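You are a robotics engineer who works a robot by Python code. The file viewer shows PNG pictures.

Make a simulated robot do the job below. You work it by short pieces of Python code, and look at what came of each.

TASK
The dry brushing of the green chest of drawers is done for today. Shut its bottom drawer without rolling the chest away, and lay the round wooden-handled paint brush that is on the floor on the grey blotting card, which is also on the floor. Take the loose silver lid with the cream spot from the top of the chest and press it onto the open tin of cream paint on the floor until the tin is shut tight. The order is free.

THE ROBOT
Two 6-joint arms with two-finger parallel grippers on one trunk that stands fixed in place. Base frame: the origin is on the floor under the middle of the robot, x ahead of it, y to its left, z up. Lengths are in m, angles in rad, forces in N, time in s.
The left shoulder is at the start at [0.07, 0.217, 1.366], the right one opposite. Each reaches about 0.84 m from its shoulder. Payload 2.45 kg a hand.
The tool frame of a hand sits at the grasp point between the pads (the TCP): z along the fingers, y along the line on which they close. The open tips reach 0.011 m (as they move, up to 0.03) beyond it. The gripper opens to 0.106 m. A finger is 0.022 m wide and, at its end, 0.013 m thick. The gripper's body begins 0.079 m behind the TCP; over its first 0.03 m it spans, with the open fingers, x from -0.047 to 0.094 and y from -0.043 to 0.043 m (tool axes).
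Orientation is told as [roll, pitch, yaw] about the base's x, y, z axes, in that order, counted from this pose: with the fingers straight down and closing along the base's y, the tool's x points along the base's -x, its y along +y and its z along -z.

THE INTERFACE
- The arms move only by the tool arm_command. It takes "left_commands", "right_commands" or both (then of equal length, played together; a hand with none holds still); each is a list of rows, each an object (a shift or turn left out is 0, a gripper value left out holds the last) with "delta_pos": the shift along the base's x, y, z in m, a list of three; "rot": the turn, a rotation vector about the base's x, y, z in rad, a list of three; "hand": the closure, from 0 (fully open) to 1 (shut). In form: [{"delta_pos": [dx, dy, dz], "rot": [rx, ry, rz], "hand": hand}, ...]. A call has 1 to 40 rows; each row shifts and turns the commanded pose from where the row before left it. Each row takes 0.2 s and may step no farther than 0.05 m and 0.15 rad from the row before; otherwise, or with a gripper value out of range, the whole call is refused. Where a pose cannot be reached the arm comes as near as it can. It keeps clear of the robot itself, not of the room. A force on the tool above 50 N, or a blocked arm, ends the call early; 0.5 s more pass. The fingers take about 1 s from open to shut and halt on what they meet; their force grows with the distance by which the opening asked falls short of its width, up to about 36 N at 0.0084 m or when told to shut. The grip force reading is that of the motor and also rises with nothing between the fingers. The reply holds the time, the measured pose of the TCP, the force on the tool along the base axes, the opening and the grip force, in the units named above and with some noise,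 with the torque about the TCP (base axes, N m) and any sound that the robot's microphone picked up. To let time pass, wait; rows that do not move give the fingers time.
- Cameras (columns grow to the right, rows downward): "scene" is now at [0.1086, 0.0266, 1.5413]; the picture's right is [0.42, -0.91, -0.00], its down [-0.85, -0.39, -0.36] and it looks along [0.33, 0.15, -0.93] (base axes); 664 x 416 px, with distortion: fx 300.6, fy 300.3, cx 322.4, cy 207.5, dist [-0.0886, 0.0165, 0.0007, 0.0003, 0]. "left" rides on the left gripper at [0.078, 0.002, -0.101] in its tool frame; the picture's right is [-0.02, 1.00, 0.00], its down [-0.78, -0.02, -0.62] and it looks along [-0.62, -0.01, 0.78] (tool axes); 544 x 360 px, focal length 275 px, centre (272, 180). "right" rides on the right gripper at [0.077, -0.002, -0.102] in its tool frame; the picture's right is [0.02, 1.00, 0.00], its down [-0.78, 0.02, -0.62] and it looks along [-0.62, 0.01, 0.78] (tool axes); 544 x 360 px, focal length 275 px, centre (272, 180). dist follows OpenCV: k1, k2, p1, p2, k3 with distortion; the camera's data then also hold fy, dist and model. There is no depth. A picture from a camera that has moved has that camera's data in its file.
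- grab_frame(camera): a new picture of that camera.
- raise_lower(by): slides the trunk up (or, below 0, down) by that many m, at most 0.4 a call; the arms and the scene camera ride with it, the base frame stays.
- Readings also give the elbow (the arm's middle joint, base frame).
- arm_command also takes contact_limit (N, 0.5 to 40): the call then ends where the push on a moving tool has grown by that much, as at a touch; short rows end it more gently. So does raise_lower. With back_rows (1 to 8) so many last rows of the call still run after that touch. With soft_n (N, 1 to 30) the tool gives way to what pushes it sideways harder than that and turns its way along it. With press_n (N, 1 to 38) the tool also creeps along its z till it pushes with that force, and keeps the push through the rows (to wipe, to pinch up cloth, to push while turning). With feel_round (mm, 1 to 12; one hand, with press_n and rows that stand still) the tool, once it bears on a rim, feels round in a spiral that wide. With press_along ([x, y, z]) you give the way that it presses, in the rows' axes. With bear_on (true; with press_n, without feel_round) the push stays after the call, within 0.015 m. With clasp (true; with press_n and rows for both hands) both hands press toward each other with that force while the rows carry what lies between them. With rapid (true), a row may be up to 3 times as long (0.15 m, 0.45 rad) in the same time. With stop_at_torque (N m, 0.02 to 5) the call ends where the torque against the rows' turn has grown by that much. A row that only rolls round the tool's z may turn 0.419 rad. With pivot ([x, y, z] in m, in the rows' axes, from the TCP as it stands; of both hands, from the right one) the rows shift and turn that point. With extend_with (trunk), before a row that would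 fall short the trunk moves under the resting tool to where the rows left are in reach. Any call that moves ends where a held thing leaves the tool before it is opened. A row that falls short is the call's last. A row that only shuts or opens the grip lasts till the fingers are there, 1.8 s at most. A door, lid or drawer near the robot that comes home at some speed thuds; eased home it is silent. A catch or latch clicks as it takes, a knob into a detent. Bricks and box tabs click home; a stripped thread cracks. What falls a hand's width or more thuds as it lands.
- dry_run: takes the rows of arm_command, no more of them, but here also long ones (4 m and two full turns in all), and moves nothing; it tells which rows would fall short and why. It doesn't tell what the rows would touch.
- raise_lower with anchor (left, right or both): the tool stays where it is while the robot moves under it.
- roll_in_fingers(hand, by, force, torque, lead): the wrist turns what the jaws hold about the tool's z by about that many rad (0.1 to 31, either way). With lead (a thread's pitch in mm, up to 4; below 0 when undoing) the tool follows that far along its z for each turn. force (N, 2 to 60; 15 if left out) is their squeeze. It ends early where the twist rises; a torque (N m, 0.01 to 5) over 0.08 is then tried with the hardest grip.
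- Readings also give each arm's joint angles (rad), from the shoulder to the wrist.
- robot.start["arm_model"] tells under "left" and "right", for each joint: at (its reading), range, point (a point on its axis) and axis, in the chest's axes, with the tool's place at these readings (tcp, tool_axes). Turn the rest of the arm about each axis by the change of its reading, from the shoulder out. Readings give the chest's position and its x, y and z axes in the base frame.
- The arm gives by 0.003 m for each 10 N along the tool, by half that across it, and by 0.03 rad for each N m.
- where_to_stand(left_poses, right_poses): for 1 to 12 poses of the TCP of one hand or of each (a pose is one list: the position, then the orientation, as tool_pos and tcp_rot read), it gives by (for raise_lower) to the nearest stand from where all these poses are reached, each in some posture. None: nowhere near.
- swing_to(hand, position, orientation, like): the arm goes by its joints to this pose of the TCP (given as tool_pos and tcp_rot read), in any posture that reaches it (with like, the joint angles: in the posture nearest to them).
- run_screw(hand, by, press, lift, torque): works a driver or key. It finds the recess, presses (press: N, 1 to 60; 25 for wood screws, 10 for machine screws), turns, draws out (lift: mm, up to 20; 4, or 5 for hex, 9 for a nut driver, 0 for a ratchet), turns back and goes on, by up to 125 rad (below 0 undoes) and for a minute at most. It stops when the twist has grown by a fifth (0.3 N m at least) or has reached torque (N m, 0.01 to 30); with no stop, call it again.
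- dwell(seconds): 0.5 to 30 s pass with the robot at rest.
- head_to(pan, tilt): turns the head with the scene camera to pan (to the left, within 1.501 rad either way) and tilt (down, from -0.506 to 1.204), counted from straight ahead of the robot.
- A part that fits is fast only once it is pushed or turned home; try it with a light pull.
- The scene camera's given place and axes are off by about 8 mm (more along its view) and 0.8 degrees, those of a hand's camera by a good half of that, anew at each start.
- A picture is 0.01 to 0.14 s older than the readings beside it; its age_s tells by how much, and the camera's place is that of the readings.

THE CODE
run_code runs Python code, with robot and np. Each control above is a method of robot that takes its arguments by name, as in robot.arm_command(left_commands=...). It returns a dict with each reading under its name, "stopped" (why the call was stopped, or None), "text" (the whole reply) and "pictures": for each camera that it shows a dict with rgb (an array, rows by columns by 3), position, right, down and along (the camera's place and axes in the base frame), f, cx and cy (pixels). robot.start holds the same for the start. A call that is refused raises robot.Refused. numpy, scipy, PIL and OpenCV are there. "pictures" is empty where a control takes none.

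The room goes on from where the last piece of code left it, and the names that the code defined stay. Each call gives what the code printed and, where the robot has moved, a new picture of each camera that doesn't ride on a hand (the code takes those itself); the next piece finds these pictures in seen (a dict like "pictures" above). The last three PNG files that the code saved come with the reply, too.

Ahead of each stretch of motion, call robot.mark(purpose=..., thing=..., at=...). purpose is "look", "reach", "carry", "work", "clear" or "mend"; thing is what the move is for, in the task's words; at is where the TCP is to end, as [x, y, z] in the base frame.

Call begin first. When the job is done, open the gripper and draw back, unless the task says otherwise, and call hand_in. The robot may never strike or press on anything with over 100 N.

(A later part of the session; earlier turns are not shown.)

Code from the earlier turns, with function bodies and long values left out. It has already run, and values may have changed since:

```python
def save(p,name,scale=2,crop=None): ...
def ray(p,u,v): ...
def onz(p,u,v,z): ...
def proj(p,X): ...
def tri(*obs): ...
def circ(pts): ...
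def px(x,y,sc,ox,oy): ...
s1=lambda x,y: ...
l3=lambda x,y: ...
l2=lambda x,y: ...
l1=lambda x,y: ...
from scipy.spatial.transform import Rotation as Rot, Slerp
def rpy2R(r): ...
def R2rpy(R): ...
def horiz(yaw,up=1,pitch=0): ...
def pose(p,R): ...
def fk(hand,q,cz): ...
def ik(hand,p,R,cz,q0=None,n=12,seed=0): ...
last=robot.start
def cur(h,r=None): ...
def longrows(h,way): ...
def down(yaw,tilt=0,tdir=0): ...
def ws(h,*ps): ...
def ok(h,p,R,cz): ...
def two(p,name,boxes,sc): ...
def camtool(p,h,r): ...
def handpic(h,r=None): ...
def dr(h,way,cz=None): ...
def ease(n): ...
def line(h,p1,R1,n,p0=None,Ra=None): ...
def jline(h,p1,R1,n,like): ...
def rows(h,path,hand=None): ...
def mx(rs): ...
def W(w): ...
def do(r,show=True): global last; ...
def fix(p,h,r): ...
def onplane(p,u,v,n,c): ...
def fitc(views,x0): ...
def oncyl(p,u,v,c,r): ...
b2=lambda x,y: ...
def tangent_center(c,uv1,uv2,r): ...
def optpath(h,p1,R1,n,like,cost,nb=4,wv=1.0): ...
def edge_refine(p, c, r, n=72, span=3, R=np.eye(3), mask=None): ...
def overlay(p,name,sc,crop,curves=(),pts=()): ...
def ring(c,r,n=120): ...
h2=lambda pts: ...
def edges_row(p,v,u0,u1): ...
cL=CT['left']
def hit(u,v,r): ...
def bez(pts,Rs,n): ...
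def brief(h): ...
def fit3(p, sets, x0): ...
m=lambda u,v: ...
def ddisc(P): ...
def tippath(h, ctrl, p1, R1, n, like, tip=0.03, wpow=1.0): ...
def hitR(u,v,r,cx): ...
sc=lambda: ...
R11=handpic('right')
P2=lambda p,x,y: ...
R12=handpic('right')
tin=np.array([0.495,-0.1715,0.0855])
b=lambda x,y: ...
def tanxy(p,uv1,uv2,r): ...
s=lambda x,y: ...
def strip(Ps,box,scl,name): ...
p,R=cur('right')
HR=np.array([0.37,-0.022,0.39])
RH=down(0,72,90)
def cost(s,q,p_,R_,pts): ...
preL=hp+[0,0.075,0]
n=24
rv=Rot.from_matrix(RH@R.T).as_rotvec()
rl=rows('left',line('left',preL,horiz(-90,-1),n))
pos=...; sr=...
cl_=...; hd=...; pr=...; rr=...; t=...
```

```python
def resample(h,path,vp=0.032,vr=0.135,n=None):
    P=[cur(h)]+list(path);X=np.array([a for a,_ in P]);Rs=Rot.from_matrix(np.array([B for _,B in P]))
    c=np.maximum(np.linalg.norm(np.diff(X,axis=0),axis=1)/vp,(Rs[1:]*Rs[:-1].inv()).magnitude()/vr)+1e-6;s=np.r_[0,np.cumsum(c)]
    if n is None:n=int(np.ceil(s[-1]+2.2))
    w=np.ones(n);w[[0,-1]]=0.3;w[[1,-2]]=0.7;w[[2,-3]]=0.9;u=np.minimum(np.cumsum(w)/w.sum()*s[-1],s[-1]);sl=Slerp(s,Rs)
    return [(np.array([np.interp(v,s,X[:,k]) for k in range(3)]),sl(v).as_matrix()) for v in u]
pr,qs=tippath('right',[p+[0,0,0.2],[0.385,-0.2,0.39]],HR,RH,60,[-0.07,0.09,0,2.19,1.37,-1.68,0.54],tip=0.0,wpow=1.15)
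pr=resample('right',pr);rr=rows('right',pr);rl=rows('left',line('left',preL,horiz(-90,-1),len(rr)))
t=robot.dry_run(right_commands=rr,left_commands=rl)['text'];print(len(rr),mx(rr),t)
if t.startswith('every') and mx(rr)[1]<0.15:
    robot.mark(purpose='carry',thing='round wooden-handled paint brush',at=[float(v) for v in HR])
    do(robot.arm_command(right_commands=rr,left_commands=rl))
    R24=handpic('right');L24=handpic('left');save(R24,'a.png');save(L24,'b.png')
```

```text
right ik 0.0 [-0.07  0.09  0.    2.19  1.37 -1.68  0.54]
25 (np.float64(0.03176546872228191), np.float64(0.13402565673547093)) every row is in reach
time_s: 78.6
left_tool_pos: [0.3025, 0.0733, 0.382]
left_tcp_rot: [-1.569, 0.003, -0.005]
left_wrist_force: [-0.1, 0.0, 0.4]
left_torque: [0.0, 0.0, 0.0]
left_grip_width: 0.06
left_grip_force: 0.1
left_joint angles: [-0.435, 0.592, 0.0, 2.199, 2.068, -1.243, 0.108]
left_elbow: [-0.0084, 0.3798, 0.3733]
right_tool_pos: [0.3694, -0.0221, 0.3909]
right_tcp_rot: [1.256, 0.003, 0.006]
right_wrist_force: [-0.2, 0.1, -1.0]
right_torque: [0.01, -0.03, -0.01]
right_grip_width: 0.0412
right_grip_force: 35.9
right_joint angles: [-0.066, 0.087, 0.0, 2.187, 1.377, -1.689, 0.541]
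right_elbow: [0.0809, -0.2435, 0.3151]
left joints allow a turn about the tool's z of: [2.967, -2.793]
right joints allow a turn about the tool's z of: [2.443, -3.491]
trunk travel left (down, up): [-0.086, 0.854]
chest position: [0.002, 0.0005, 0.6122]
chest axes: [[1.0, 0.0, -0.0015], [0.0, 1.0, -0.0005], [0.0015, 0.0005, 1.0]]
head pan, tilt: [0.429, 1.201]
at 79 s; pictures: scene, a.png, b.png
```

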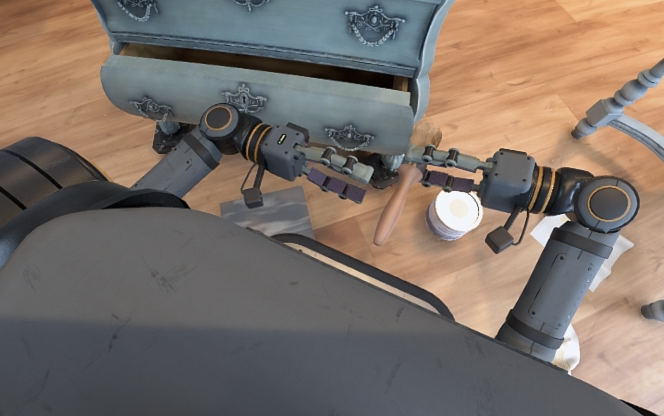

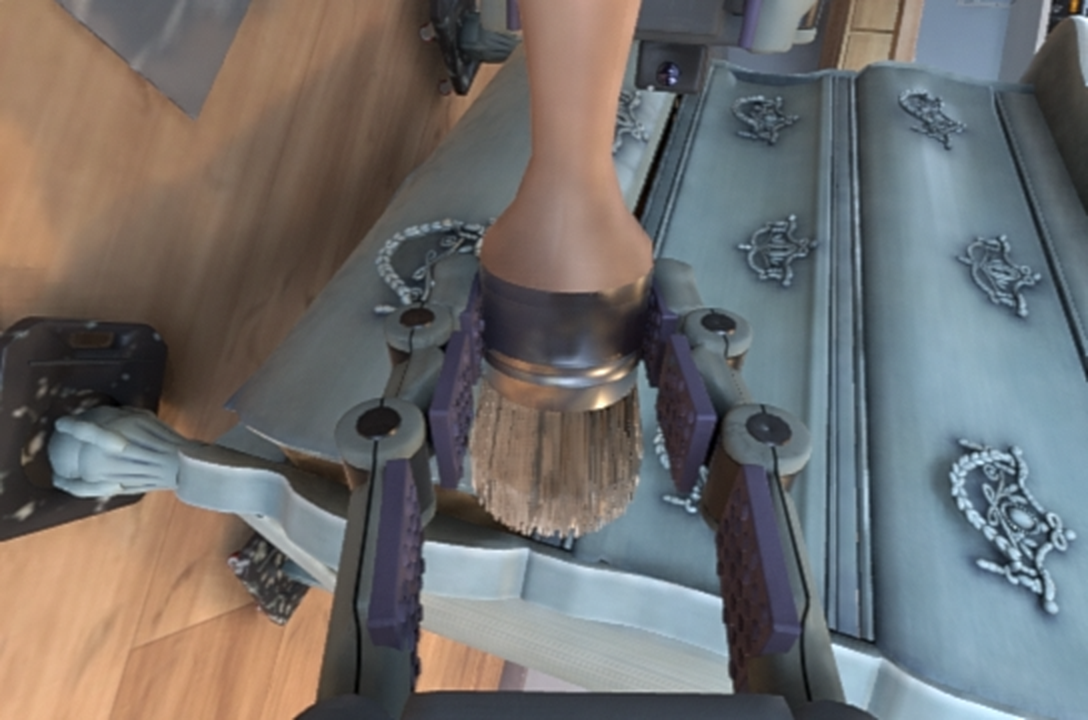

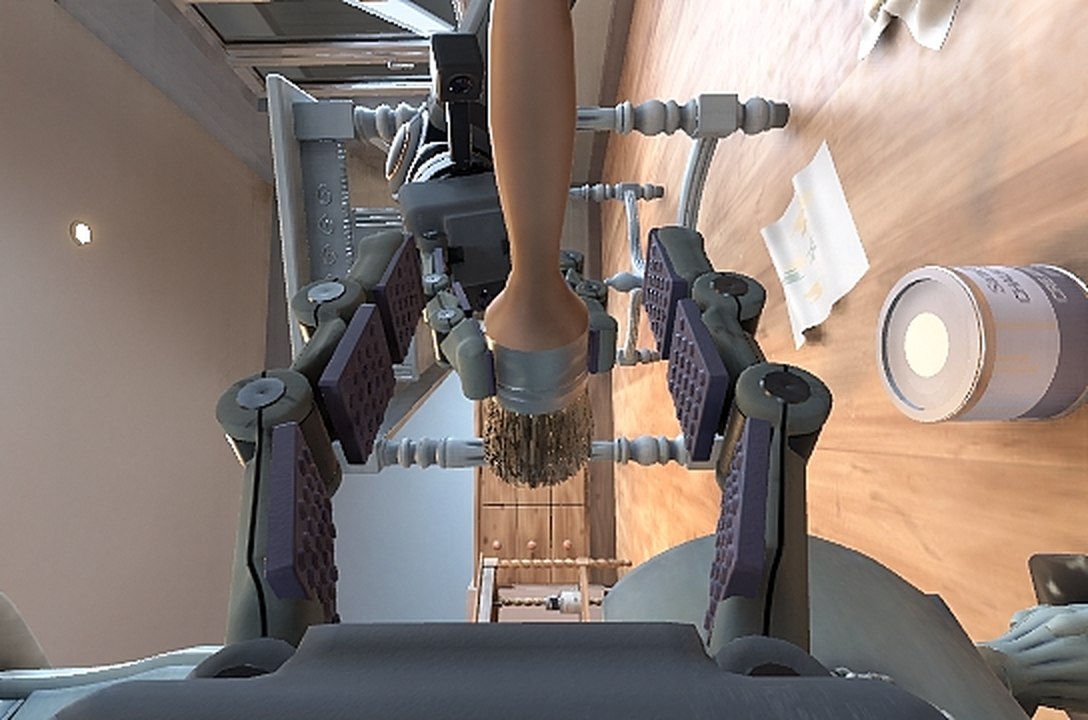

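```python
S24=seen['scene'];tr,Rr_=cur('right');tl,Rl=cur('left')
axis=lambda x,zt:tr+Rr_@np.array([x,0,0.018+(zt-0.018)*x/0.148])
overlay(S24,'a.png',6,(290,105,460,260),[(np.array([axis(x,0.03) for x in np.linspace(-0.06,0.148,27)]),(255,0,0)),(np.array([tl+Rl@np.array([x,y,0.029]) for x in (-0.011,0,0.011) for y in (-0.03,0.03)]),(0,255,0))])
overlay(L24,'b.png',3,(150,0,400,260),[(np.array([axis(x,0.03) for x in np.linspace(-0.06,0.148,27)]),(255,0,0))])
for x1,x2,y,w in ((490,576,100,0.025),(510,561,265,0.0178),(494,588,350,0.042)):
    o,d1=ray(*P2(L24,x1,y));_,d2=ray(*P2(L24,x2,y));D=w/2/np.sin(np.arccos(d1@d2)/2);print(o+D*(d1+d2)/np.linalg.norm(d1+d2))
print(axis(0,0.03),axis(0.068,0.03),axis(0.148,0.03))
print('card',[onz(S24,u,v,0.002) for u,v in [(302,186),(220,202),(314,237),(223,216)]])
```

```text
[0.271  0.0032 0.3815]
[0.3241 0.0044 0.3823]
[ 0.3803 -0.0207  0.3817]
[ 0.3693 -0.005   0.3853] [ 0.3012 -0.0002  0.3838] [0.2212 0.0055 0.3821]
card [array([0.4187, 0.2334, 0.002 ]), array([0.2762, 0.4254, 0.002 ]), array([0.2951, 0.1371, 0.002 ]), array([0.2434, 0.3951, 0.002 ])]
at 79 s; pictures: a.png, b.png
```

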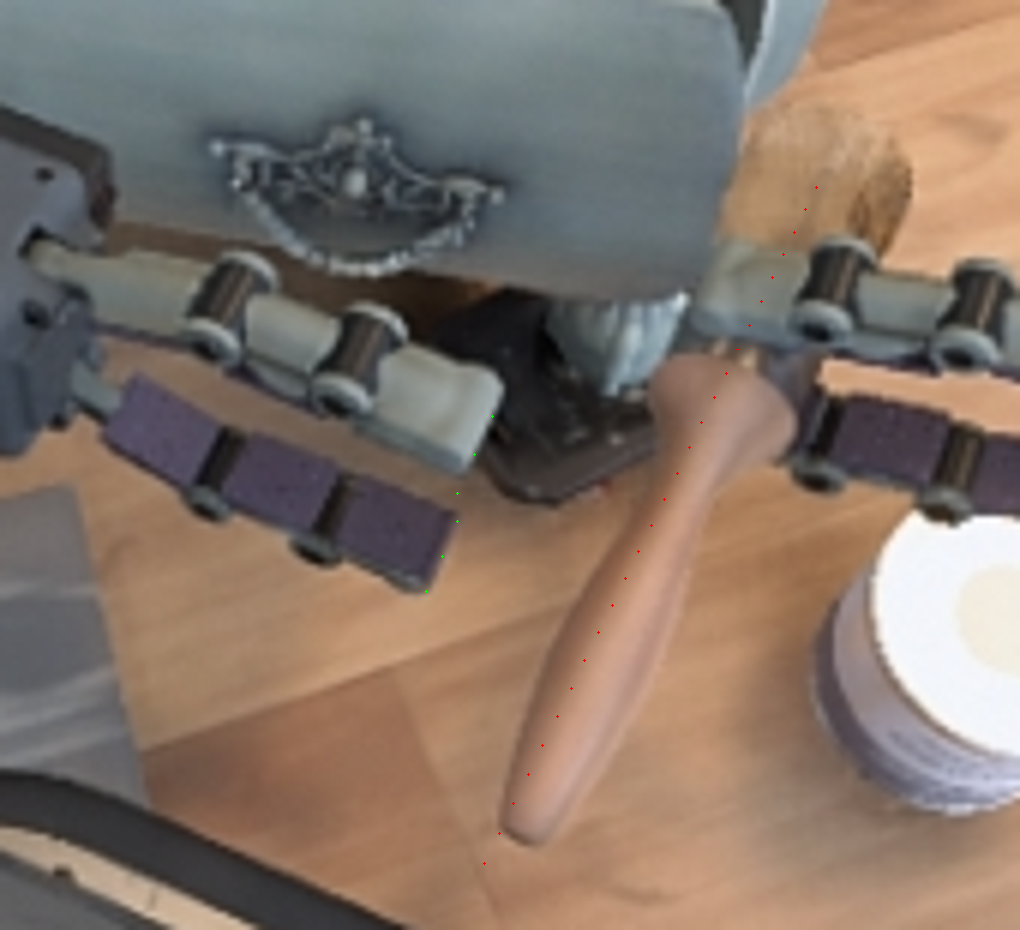

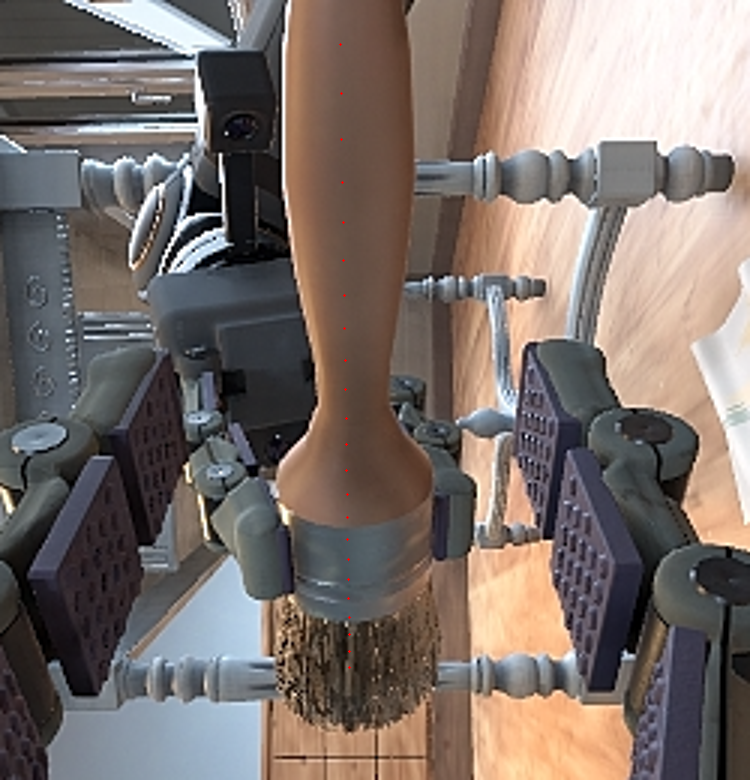

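```python
gL=np.array([0.291,0.016,0.3822])
robot.mark(purpose='reach',thing='round wooden-handled paint brush',at=[float(v) for v in gL])
rl=rows('left',line('left',gL,horiz(-90,-1),6),[None]*3+[W(0.05)]*3)+[{'hand':W(0.01)},{}]
t=robot.dry_run(left_commands=rl)['text'];print(t)
if t.startswith('every'):
    do(robot.arm_command(left_commands=rl),False);brief('left');brief('right');print(last['left_joint angles'])
    L25=handpic('left');save(L25,'a.png');S25=sc();save(S25,'b.png',6,(290,105,460,260))
```

```text
every row is in reach
left [0.2914, 0.0162, 0.3825] [-1.573, -0.003, 0.003] F [0.0, -0.9, 1.3] T [0.2, 0.05, -0.03] w 0.0251 36.2 stop None
right [0.3694, -0.0224, 0.3906] [1.253, 0.0, 0.005] F [0.3, 0.7, -2.3] T [-0.25, -0.12, -0.13] w 0.0412 36.1 stop None
[-0.438, 0.141, 0.0, 2.257, 1.681, -1.477, 0.239]
at 81 s; pictures: scene, a.png, b.png
```

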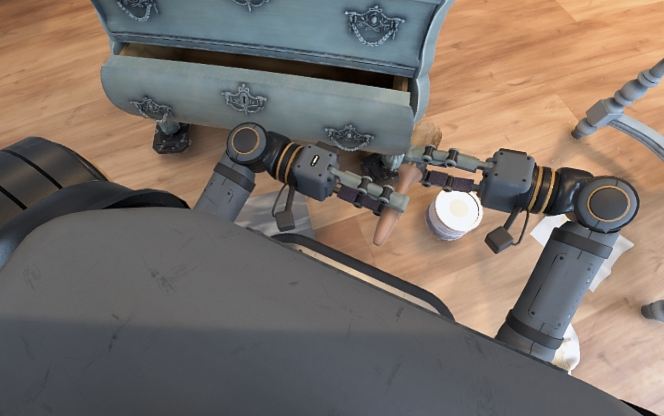

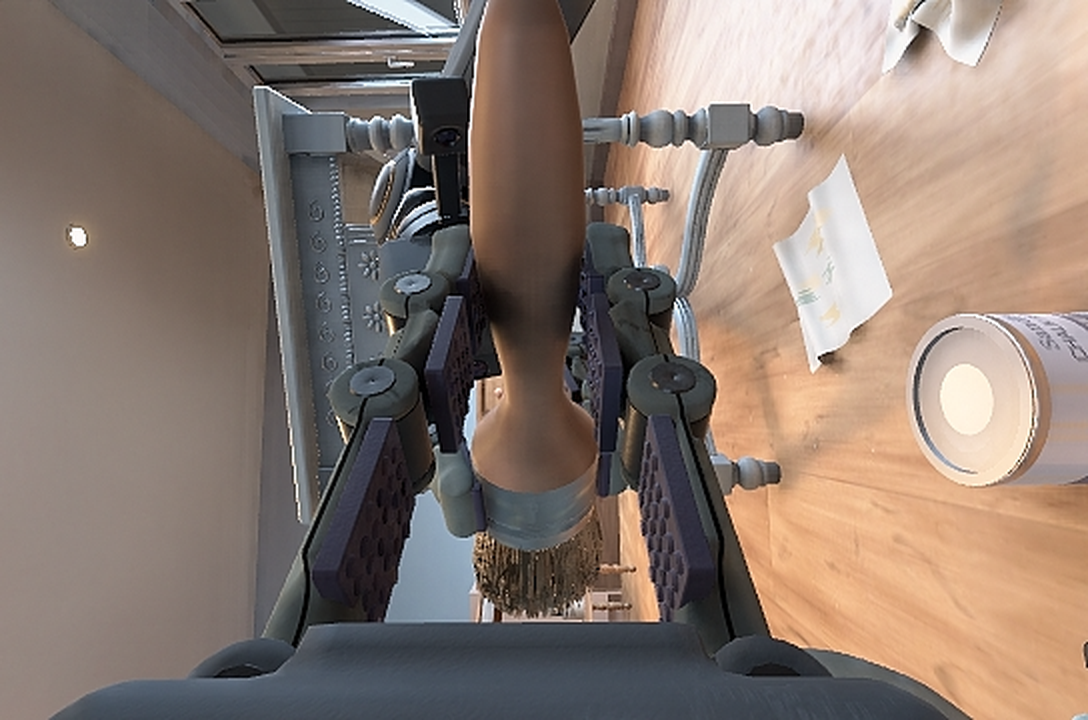

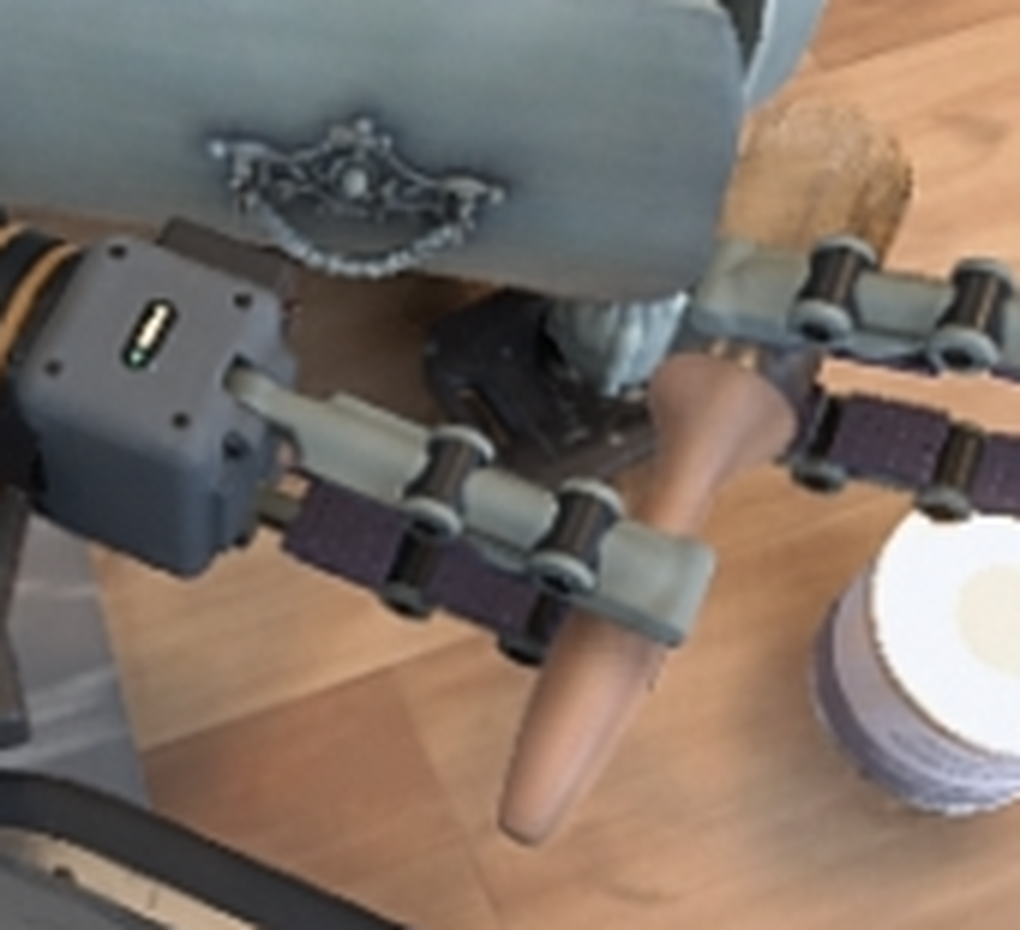

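```python
p,R=cur('right');bk=p-0.11*R[:,2]
robot.mark(purpose='clear',thing='round wooden-handled paint brush',at=[float(v) for v in bk])
rr=[{'hand':W(0.068)}]+rows('right',line('right',bk,R,6));print(robot.dry_run(right_commands=rr)['text'])
do(robot.arm_command(right_commands=rr),False);brief('left');brief('right')
L26=handpic('left');R26=handpic('right');save(L26,'a.png',1.5);save(R26,'b.png',1.5)
nd=np.array([np.cos(np.radians(14)),np.sin(np.radians(14)),0]);key=np.array([0.408,0.335,0.3255])
def dchest(P):
    s=-(P-key)@nd
    dd=np.hypot(np.maximum(0,s-0.025),np.maximum(0,np.maximum(P[:,2]-0.355,0.2-P[:,2])))
    return np.minimum(dd,np.where(P[:,2]>0.5,s+0.0,s+0.05))
def dbase(P): return np.linalg.norm(np.maximum(0,np.c_[P[:,0]-0.245,np.abs(P[:,1])-0.2,P[:,2]-0.26]),axis=1)
BP=np.array([[-0.143,0,0.022],[-0.08,0,0.02],[0.065,0,0.016],[0,0,0.02],[0,0,-0.1],[0,0,-0.217],[0.08,0,-0.1]]);BRad=np.array([0.027,0.022,0.008,0.025,0.06,0.055,0.02])
Rc=down(-53,5.5,-53);card=np.array([0.252,0.306,0.0365]);preC=card+[0,0,0.03]
p,R=cur('left')
pl,qs=tippath('left',[[0.27,0.2,0.38],[0.255,0.306,0.27]],preC,Rc,60,[-0.6,0.3,0,1.7,0.3,-1.0,-0.8],tip=0.0)
pl=resample('left',pl)
for a,B in pl: X=a+BP@B.T;print(a,X[0],(dchest(X)-BRad).min().round(3),(dbase(X)-BRad).min().round(3))
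rl=rows('left',pl);print(mx(rl),robot.dry_run(left_commands=rl+[{'delta_pos':[0,0,-0.035]}])['text'])
```

```text
every row is in reach
left [0.2914, 0.016, 0.382] [-1.57, -0.001, 0.005] F [0.9, -0.6, 0.1] T [0.02, 0.08, 0.02] w 0.0251 35.8 stop None
right [0.3676, -0.1258, 0.4256] [1.256, 0.007, 0.005] F [-0.4, 0.3, -0.4] T [0.05, 0.02, -0.05] w 0.0683 0.0 stop None
left ik 0.0 [-0.66  0.59  0.    2.    0.54 -1.21 -0.7 ]
[0.2911 0.0186 0.382 ] [ 0.4339 -0.0042  0.3851] 0.017 0.073
[0.2904 0.0248 0.3818] [ 0.4323 -0.0018  0.3918] 0.022 0.08
[0.2894 0.0329 0.3815] [0.4293 0.0008 0.3997] 0.03 0.088
[0.2883 0.0423 0.3809] [0.4251 0.0032 0.4075] 0.038 0.094
[0.2872 0.052  0.3801] [0.4198 0.0052 0.4141] 0.046 0.087
[0.286  0.0622 0.379 ] [0.4136 0.007  0.419 ] 0.054 0.081
[0.2847 0.0728 0.3776] [0.4064 0.0086 0.4222] 0.06 0.075
[0.2834 0.0841 0.3757] [0.3984 0.0103 0.4232] 0.066 0.07
[0.2819 0.0959 0.3733] [0.3897 0.0125 0.4219] 0.07 0.065
[0.2804 0.1086 0.3702] [0.3802 0.0154 0.418 ] 0.074 0.061
[0.2787 0.1222 0.3663] [0.3701 0.0194 0.411 ] 0.077 0.057
[0.2769 0.137  0.3612] [0.3595 0.025  0.4007] 0.08 0.053
[0.2748 0.1533 0.3545] [0.3483 0.0327 0.3863] 0.084 0.048
[0.2725 0.1713 0.3454] [0.3363 0.0433 0.3673] 0.089 0.047
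[0.2699 0.1917 0.3328] [0.3236 0.0577 0.3428] 0.097 0.034
[0.2669 0.2146 0.3148] [0.3098 0.0765 0.3116] 0.095 0.019
[0.264  0.236  0.2931] [0.2981 0.0961 0.2792] 0.086 0.017
[0.2614 0.2544 0.2687] [0.2904 0.1141 0.2484] 0.079 0.011
[0.2591 0.2698 0.2422] [0.288  0.1298 0.2197] 0.077 0.008
[0.2572 0.282  0.2141] [0.2917 0.1431 0.1929] 0.075 0.01
[0.2556 0.2915 0.185 ] [0.3005 0.1551 0.1672] 0.075 0.017
[0.2543 0.2983 0.1551] [0.3119 0.1663 0.1415] 0.075 0.026
[0.2533 0.3028 0.1247] [0.3232 0.1766 0.1146] 0.076 0.035
[0.2526 0.3052 0.0972] [0.3317 0.1843 0.0888] 0.077 0.042
[0.2521 0.3059 0.0757] [0.337  0.189  0.0676] 0.079 0.046
[0.252  0.306  0.0665] [0.3389 0.1906 0.0583] 0.081 0.047
(np.float64(0.030699349599020195), np.float64(0.12954311953419892)) left hand would fall short: row 9, 10, 11, 12, 13 (row 9: joint 3 at its end (1 is at the shoulder); short by 0.01 m and 0.105 rad; another posture of the arm reaches the last pose; with extend_with the robot looks for a place from which the rows are in reach)
at 84 s; pictures: scene, a.png, b.png
```

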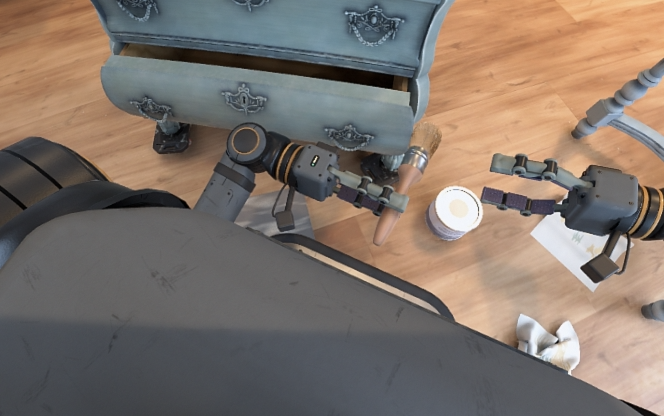

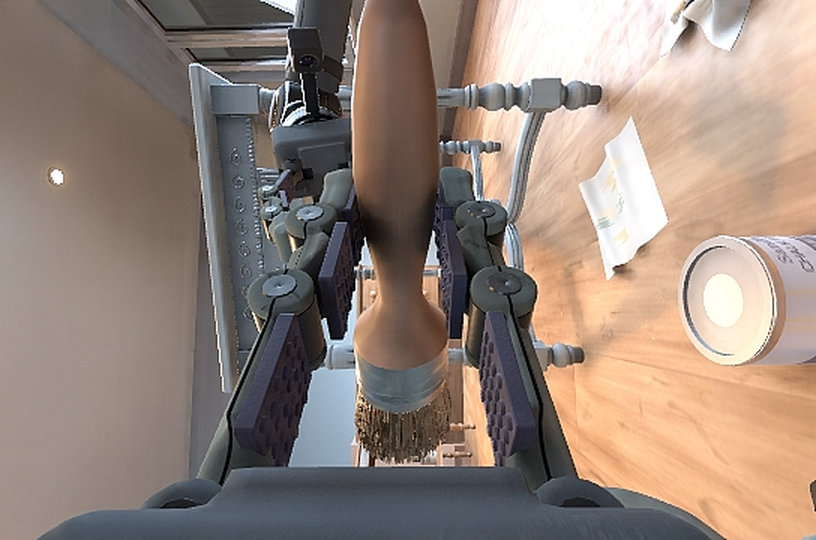

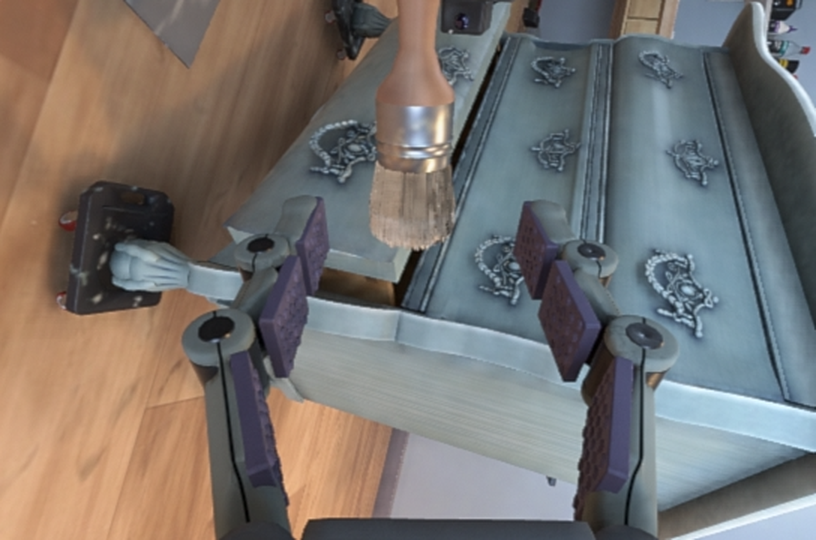

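```python
for ctrl,wp in (([[0.29,0.22,0.35],[0.30,0.33,0.23]],1.0),([[0.295,0.24,0.35],[0.305,0.34,0.21]],1.05),([[0.30,0.27,0.34],[0.305,0.35,0.2]],1.1)):
    pl,qs=tippath('left',ctrl,preC,Rc,60,[-0.6,0.5,0,1.9,0.5,-1.2,-0.7],tip=0.0,wpow=wp);pl=resample('left',pl)
    c1=[float((dchest(a+BP@B.T)-BRad).min().round(3)) for a,B in pl];c2=min((dbase(a+BP@B.T)-BRad).min() for a,B in pl)
    rl=rows('left',pl);t=robot.dry_run(left_commands=rl+[{'delta_pos':[0,0,-0.035]}])['text'];print(c1,c2,mx(rl),t[:150])
    if t.startswith('every') and min(c1)>0.012 and c2>0.02:
        robot.mark(purpose='carry',thing='round wooden-handled paint brush',at=[float(v) for v in card])
        do(robot.arm_command(left_commands=rl))
        L27=handpic('left');R27=handpic('right');S27=sc();save(L27,'a.png');save(S27,'b.png',6,(190,150,350,280));break
```

```text
left ik 0.0 [-0.66  0.59  0.    2.    0.54 -1.21 -0.7 ]
[0.016, 0.02, 0.026, 0.032, 0.037, 0.041, 0.044, 0.046, 0.046, 0.045, 0.044, 0.044, 0.048, 0.052, 0.055, 0.051, 0.049, 0.05, 0.052, 0.056, 0.062, 0.069, 0.077, 0.081] 0.029090243664602007 (np.float64(0.030989231431395786), np.float64(0.13080437750830312)) left hand would fall short: row 10, 11 (row 10: joint 3 at its end (1 is at the shoulder); short by 0.006 m and 0.052 rad; another posture of the arm 
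left ik 0.0 [-0.66  0.59  0.    2.    0.54 -1.21 -0.7 ]
[0.016, 0.02, 0.025, 0.03, 0.034, 0.038, 0.04, 0.041, 0.04, 0.038, 0.035, 0.034, 0.037, 0.039, 0.041, 0.042, 0.042, 0.042, 0.045, 0.051, 0.058, 0.067, 0.076, 0.081] 0.03181720573899288 (np.float64(0.030521060196970515), np.float64(0.12883539546720302)) left hand would fall short: row 11 (row 11: joint 3 at its end (1 is at the shoulder); short by 0.01 m and 0.07 rad; another posture of the arm reache
left ik 0.0 [-0.66  0.59  0.    2.    0.54 -1.21 -0.7 ]
[0.016, 0.019, 0.024, 0.028, 0.031, 0.033, 0.034, 0.032, 0.03, 0.026, 0.024, 0.025, 0.027, 0.028, 0.029, 0.03, 0.031, 0.039, 0.046, 0.055, 0.065, 0.076, 0.081] 0.03509011042072864 (np.float64(0.03156000844405311), np.float64(0.1332053154929212)) every row is in reach
time_s: 89.4
left_tool_pos: [0.2522, 0.3055, 0.0676]
left_tcp_rot: [-0.003, -0.094, -0.931]
left_wrist_force: [-1.0, -0.4, 0.2]
left_torque: [0.01, 0.0, 0.0]
left_grip_width: 0.0242
left_grip_force: 35.5
left_joint angles: [-0.656, 0.597, 0.0, 1.998, 0.548, -1.213, -0.707]
left_elbow: [-0.0555, 0.384, 0.4012]
right_tool_pos: [0.3681, -0.1258, 0.4256]
right_tcp_rot: [1.256, 0.006, 0.007]
right_wrist_force: [0.6, 0.1, -0.2]
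right_torque: [0.03, -0.01, 0.02]
right_grip_width: 0.0683
right_grip_force: 0.1
right_joint angles: [-0.127, 0.96, 0.0, 2.166, 2.112, -1.199, 0.382]
right_elbow: [0.0811, -0.4599, 0.4436]
left joints allow a turn about the tool's z of: [2.269, -3.665]
trunk travel left (down, up): [-0.086, 0.854]
chest position: [0.0018, 0.0002, 0.6121]
chest axes: [[1.0, 0.0, -0.0012], [0.0, 1.0, 0.0], [0.0012, 0.0, 1.0]]
head pan, tilt: [0.429, 1.201]
at 89 s; pictures: scene, a.png, b.png
```

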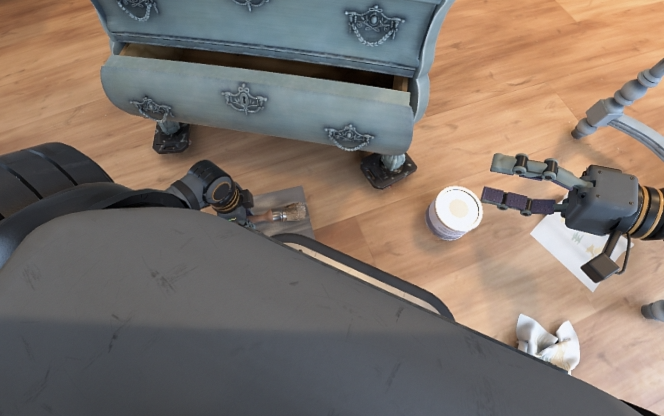

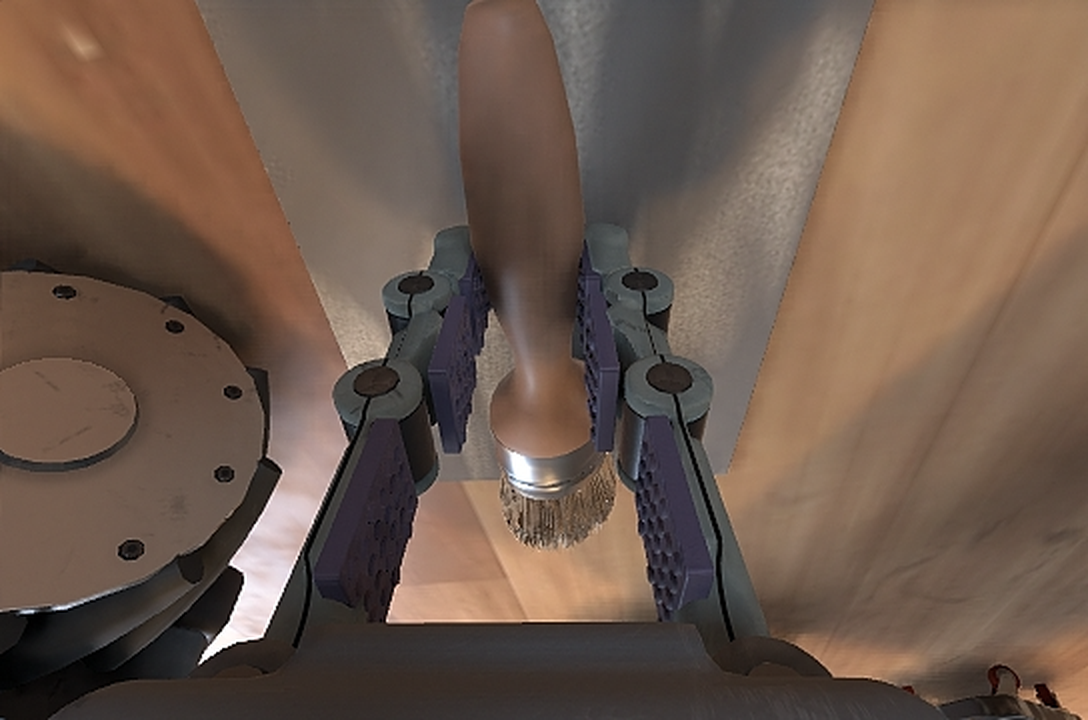

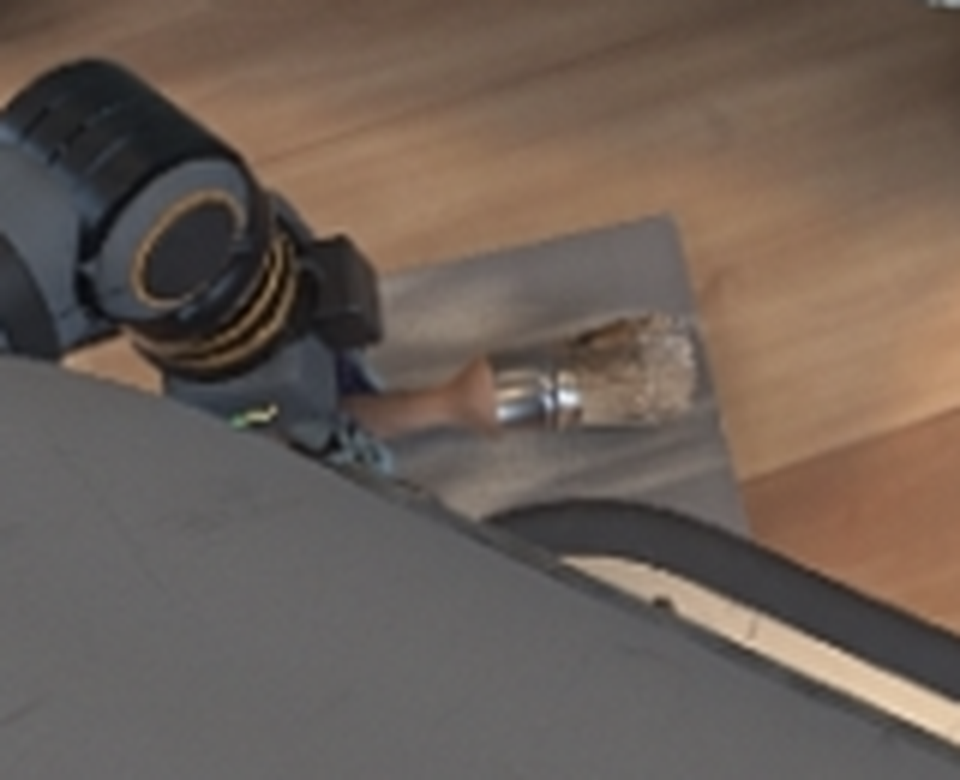

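```python
def onsph(c,u,v,ctr,r):
    o,d=ray(c,u,v);O=o-ctr;b_=O@d;return o+d*(-b_+np.sqrt(b_*b_-O@O+r*r))
ctr=np.array([0,0,0.018]);p,R=cur('left')
h0=onsph(cL,*px(536,572,2,0,0),ctr,0.137);h1=onsph(cL,*px(558,505,2,0,0),ctr,0.137);print(h0,h1,p+R@h1)
f0=onsph(cL,*px(535,460,2,0,0),ctr,0.062);f1=onsph(cL,*px(548,425,2,0,0),ctr,0.062);print(f0,f1,p+R@f1)
print('card edges',[onz(*P2(L27,x,y),0.002) for x,y in [(196,0),(345,365),(875,0),(727,472),(450,481)]])
print(tri((S27,*px(680,368,6,190,150)),P2(L27,558,507)))
```

```text
[-0.1369 -0.0032  0.0204] [-0.1329  0.0065  0.0505] [0.3391 0.1993 0.0298]
[-0.0619 -0.0011  0.0146] [-0.0609  0.0031  0.0292] [0.2924 0.2564 0.0443]
card edges [array([0.1546, 0.2981, 0.002 ]), array([0.2326, 0.1977, 0.002 ]), array([0.2923, 0.3963, 0.002 ]), array([0.4173, 0.2373, 0.002 ]), array([0.3077, 0.1491, 0.002 ])]
(array([0.3437, 0.1927, 0.0257]), [0.0003, 0.0003])
at 89 s; pictures: none, as the robot has not moved
```

```python
rl=[{'delta_pos':[0.0002,0.001,-0.005]}]*4+[{'delta_pos':[0,0,-d]} for d in (0.004,0.003,0.002,0.0015,0.001,0.001,0.001)]
do(robot.arm_command(left_commands=rl,contact_limit=3.5),False);brief('left')
L28=handpic('left');S28=sc();save(L28,'a.png');save(S28,'b.png',6,(190,150,350,280))
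```

```text
left [0.2507, 0.312, 0.0348] [-0.001, -0.096, -0.931] F [-0.9, 0.4, 2.0] T [-0.07, -0.08, -0.03] w 0.0242 35.9 stop None
at 92 s; pictures: scene, a.png, b.png
```

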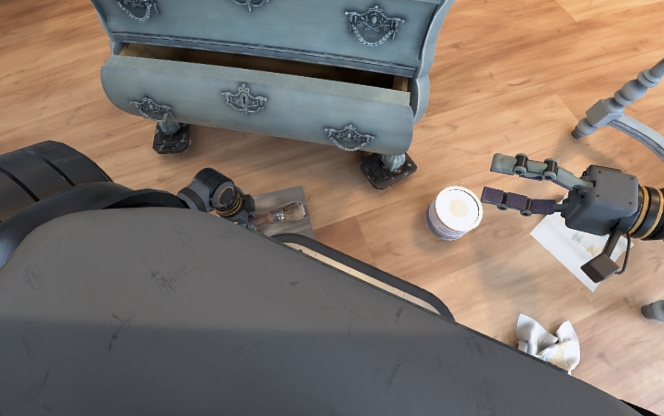

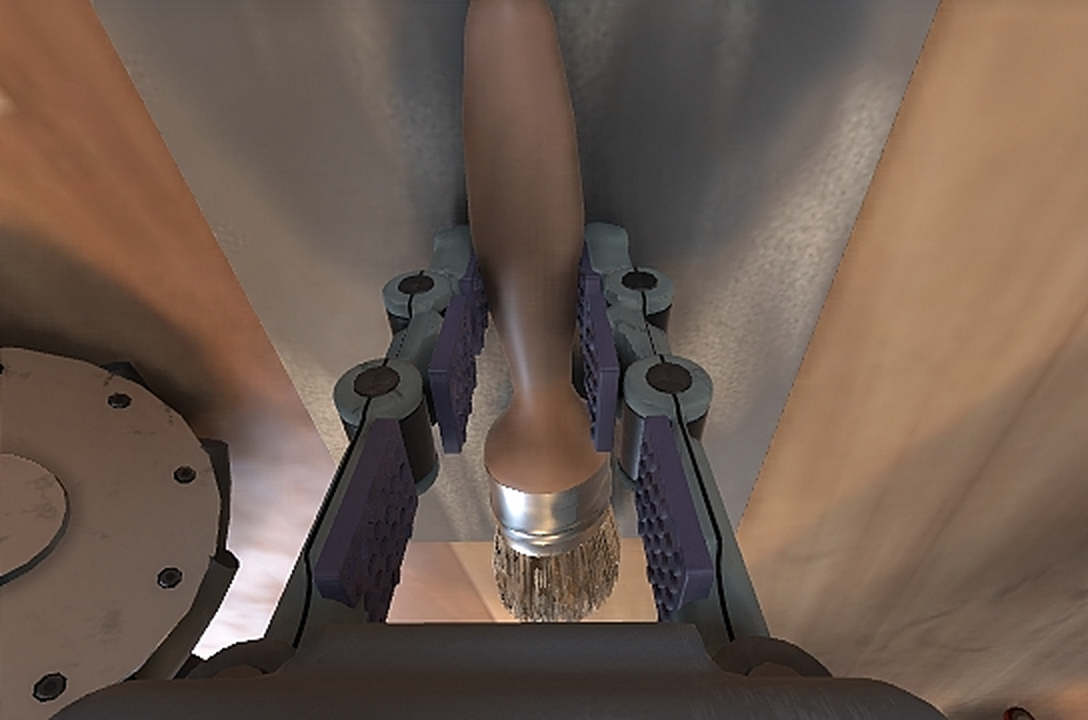

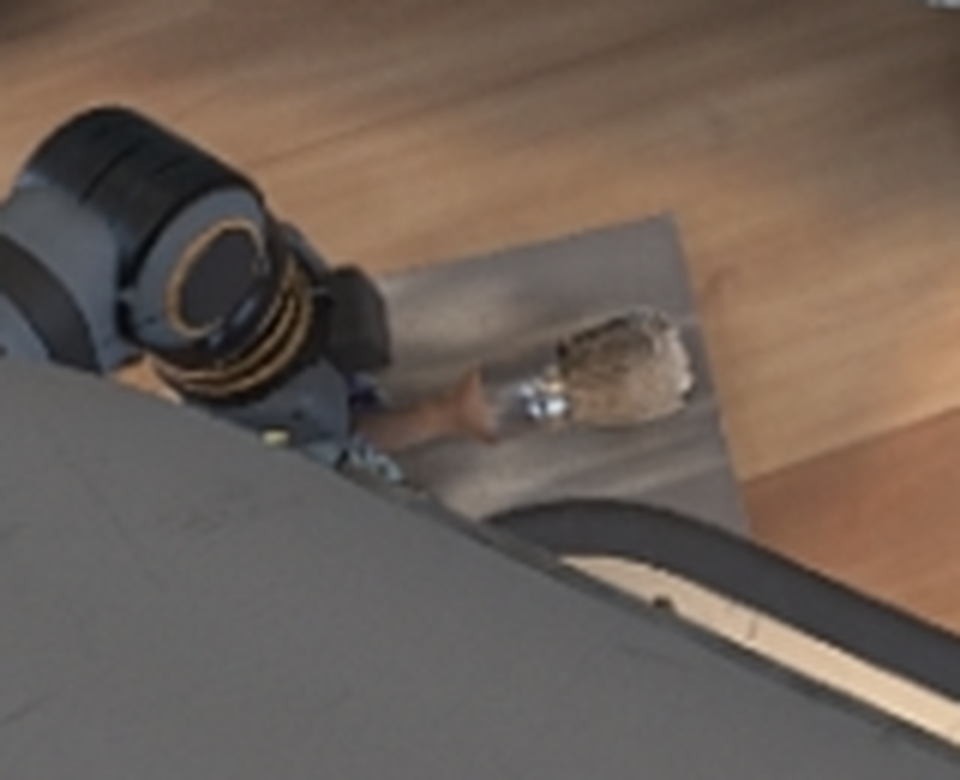

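```python
p,R=cur('left');up_=p+[0.003,0.003,0.07]
robot.mark(purpose='clear',thing='round wooden-handled paint brush',at=[float(v) for v in up_])
do(robot.arm_command(left_commands=[{'hand':W(0.048)}]+rows('left',line('left',up_,R,5))),False);brief('left');print(last['text'].split('head pan')[1],last['left_joint angles'])
L29=handpic('left');S29=sc();R29=handpic('right');save(L29,'a.png',1.5);save(S29,'b.png',3.5,(90,0,440,270));save(R29,'c.png')
tipD=np.array([0.365,0.325,0.275])
for yaw in (0,8,14):
  for pit in (10,20,30):
    Rd=down(yaw,90-pit,yaw);e,q=ik('left',tipD-0.03*Rd[:,2],Rd,0.612,q0=[-0.8,0.5,0,2.2,0.5,-0.4,0])[0];e2,q2=ik('left',tipD+0.13*nd-0.03*Rd[:,2],Rd,0.612,q0=q)[0]
    print(yaw,pit,round(e,3),q.round(2),round(e2,3),q2.round(2))
```

```text
left [0.2548, 0.3134, 0.1032] [-0.001, -0.096, -0.931] F [0.0, 0.7, -0.4] T [0.0, -0.02, 0.01] w 0.0479 0.2 stop None
, tilt: [0.429, 1.201] [-0.707, 0.798, 0.0, 2.107, 0.658, -1.199, -0.557]
0 10 0.013 [-1.15  0.96  0.    2.23 -1.63 -0.76  2.31] 0.0 [-0.73  0.94  0.    2.06 -1.29 -0.46  2.12]
0 20 0.031 [-1.15  1.11  0.    2.34 -1.2  -0.81  2.03] 0.0 [-0.83  1.36  0.    2.16 -0.84 -0.66  2.05]
0 30 0.043 [-1.15  1.38  0.    2.44 -0.82 -0.99  1.91] 0.012 [-0.81  1.57  0.    2.2  -0.46 -0.7   1.94]
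8 10 0.0 [-1.14  0.79  0.    2.3  -1.54 -0.74  2.13] 0.0 [-0.66  0.72  0.    2.1  -1.08 -0.48  1.75]
8 20 0.012 [-1.15  1.02  0.    2.41 -1.11 -0.88  1.9 ] 0.0 [-0.68  0.96  0.    2.2  -0.6  -0.64  1.52]
8 30 0.024 [-1.15  1.39  0.    2.5  -0.74 -1.12  1.9 ] 0.0 [-0.91  1.87  0.    2.26 -0.4  -0.97  2.24]
14 10 0.0 [-1.08  0.51  0.    2.31 -1.55 -0.62  1.98] 0.0 [-0.62  0.55  0.    2.11 -1.01 -0.51  1.54]
14 20 0.0 [-1.13  0.87  0.    2.45 -1.07 -0.86  1.78] 0.0 [-0.61  0.72  0.    2.22 -0.55 -0.69  1.26]
14 30 0.011 [-1.15  1.4   0.    2.51 -0.71 -1.19  1.95] 0.0 [-1.01  2.23  0.    2.28 -0.25 -1.18  2.55]
at 94 s; pictures: scene, a.png, b.png, c.png
```

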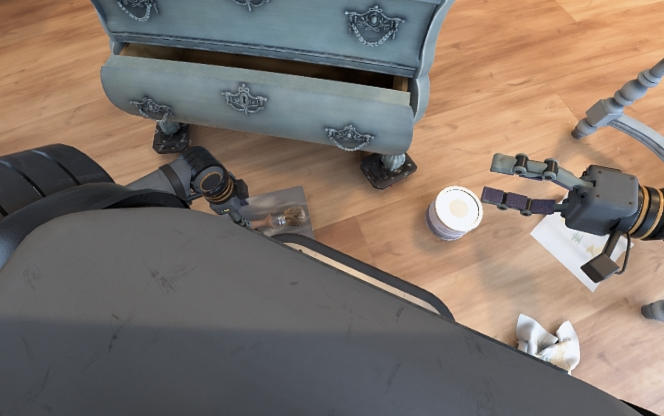

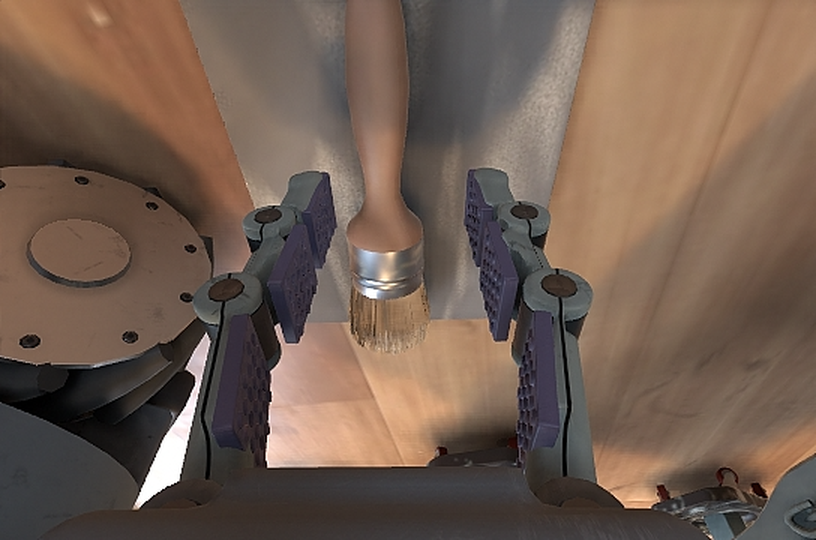

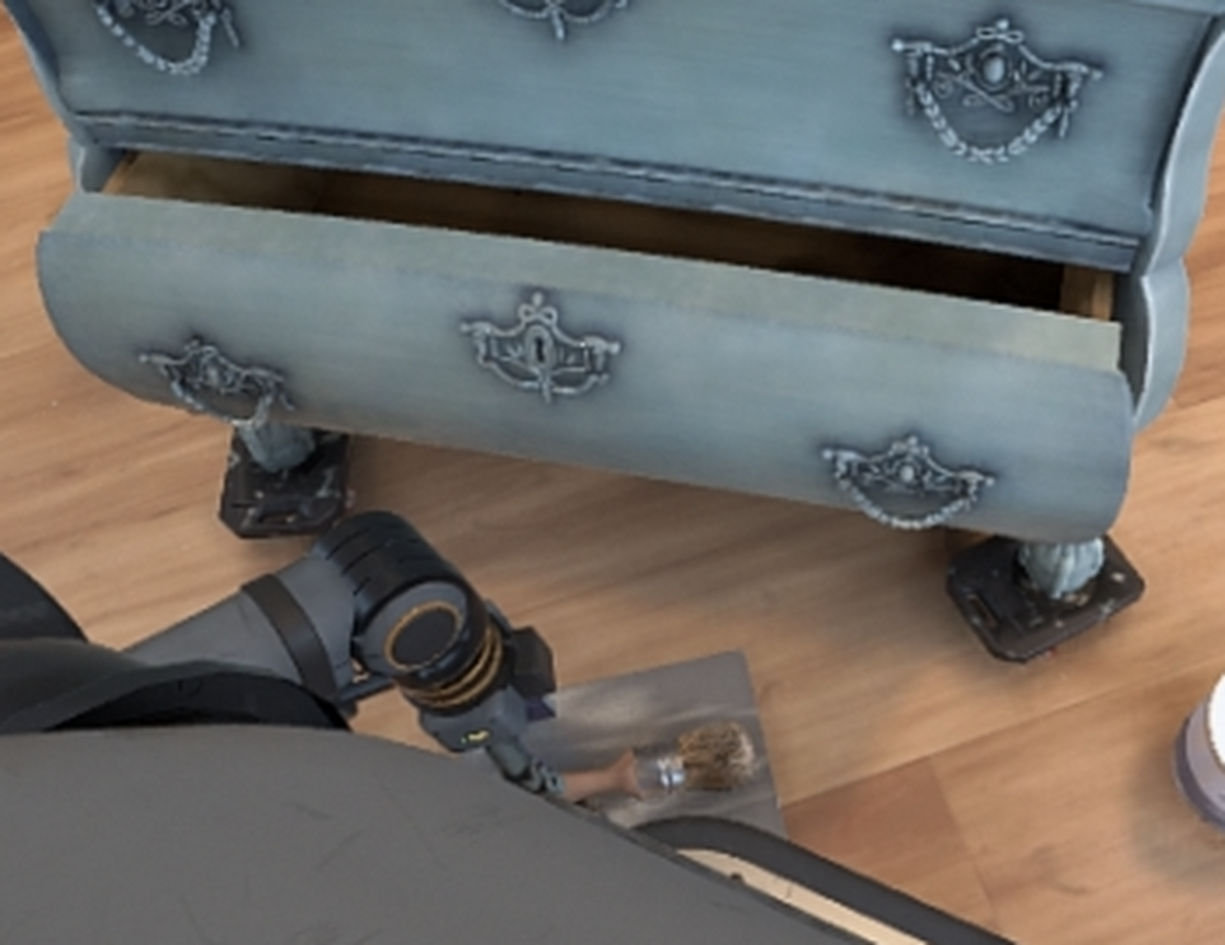

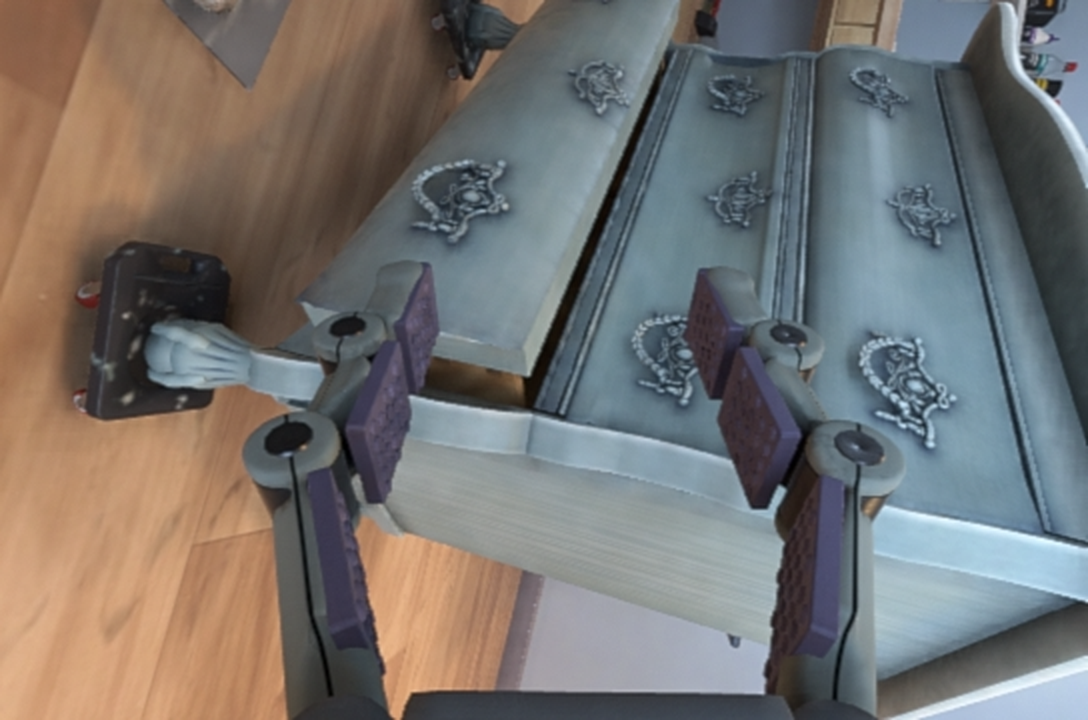

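```python
s29=lambda x,y:(S29,*px(x,y,3.5,90,0))
tf=tri(s29(1125,370),P2(R29,524,348),P2(R12,331,383));tb=tri(s29(1118,324),P2(R29,527,376),P2(R12,337,351));rc=tri(s29(1133,272),P2(R29,532,408),P2(R12,348,313));print(tf,tb,rc)
print('stands out',(rc[0]-tf[0])@nd)
print('key',tri(s29(538,348),P2(R29,603,86)),'left end',onz(*s29(45,232),tf[0][2]),onz(*s29(1125,370),tf[0][2]))
print('bottom front',tri(P2(R29,297,301),P2(R11,861,394)))
tipD=np.array([0.372,0.333,0.272])
robot.mark(purpose='reach',thing='bottom drawer of the green chest of drawers',at=[float(v) for v in tipD])
do(robot.raise_lower(by=0.15),False);brief('left');brief('right')
p,R=cur('left');Rd=Rot.from_rotvec(down(8,60,8)[:,2]*np.radians(0)).as_matrix()@down(8,60,8)
for roll in (0,45,90):
    Rx=Rot.from_rotvec(Rd[:,2]*np.radians(roll)).as_matrix()@Rd;cz=last['chest position'][2]
    e,q=ik('left',tipD-0.03*Rx[:,2],Rx,cz,q0=[-0.8,0.5,0,2.0,-0.5,-0.4,0.5])[0];print(roll,round(e,3),q.round(2),ik('left',tipD+0.12*nd-0.03*Rx[:,2],Rx,cz,q0=q)[0][1].round(2))
```

```text
(array([0.5012, 0.0364, 0.3543]), [0.0071, 0.0043, 0.0049]) (array([0.5307, 0.0465, 0.3552]), [0.0042, 0.0031, 0.0014]) (array([0.5669, 0.0519, 0.3562]), [0.0062, 0.0047, 0.0027])
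stands out 0.06749525075527449
key (array([0.4063, 0.3327, 0.3307]), [0.0023, 0.0023]) left end [0.3558 0.64   0.3543] [0.5081 0.0315 0.3543]
bottom front (array([0.5012, 0.0425, 0.1826]), [0.0002, 0.0002])
left [0.2562, 0.3137, 0.2533] [-0.003, -0.096, -0.931] F [-0.8, 0.1, 0.5] T [0.02, -0.03, 0.01] w 0.0479 0.2 stop None
right [0.3692, -0.1249, 0.5753] [1.256, 0.006, 0.007] F [-0.9, -0.5, 0.0] T [-0.03, 0.01, -0.02] w 0.0683 0.0 stop None
0 0.0 [-0.85  0.46  0.    1.98 -0.98 -0.3   1.48] [-0.47  0.46  0.    1.77 -0.27 -0.32  0.79]
45 0.0 [-0.85  0.46  0.    1.98 -0.98 -0.3   0.69] [-0.47  0.46  0.    1.77 -0.27 -0.32  0.  ]
90 0.0 [-0.85  0.46  0.    1.98 -0.98 -0.3  -0.09] [-0.47  0.46  0.    1.77 -0.27 -0.32 -0.78]
at 97 s; pictures: scene
```

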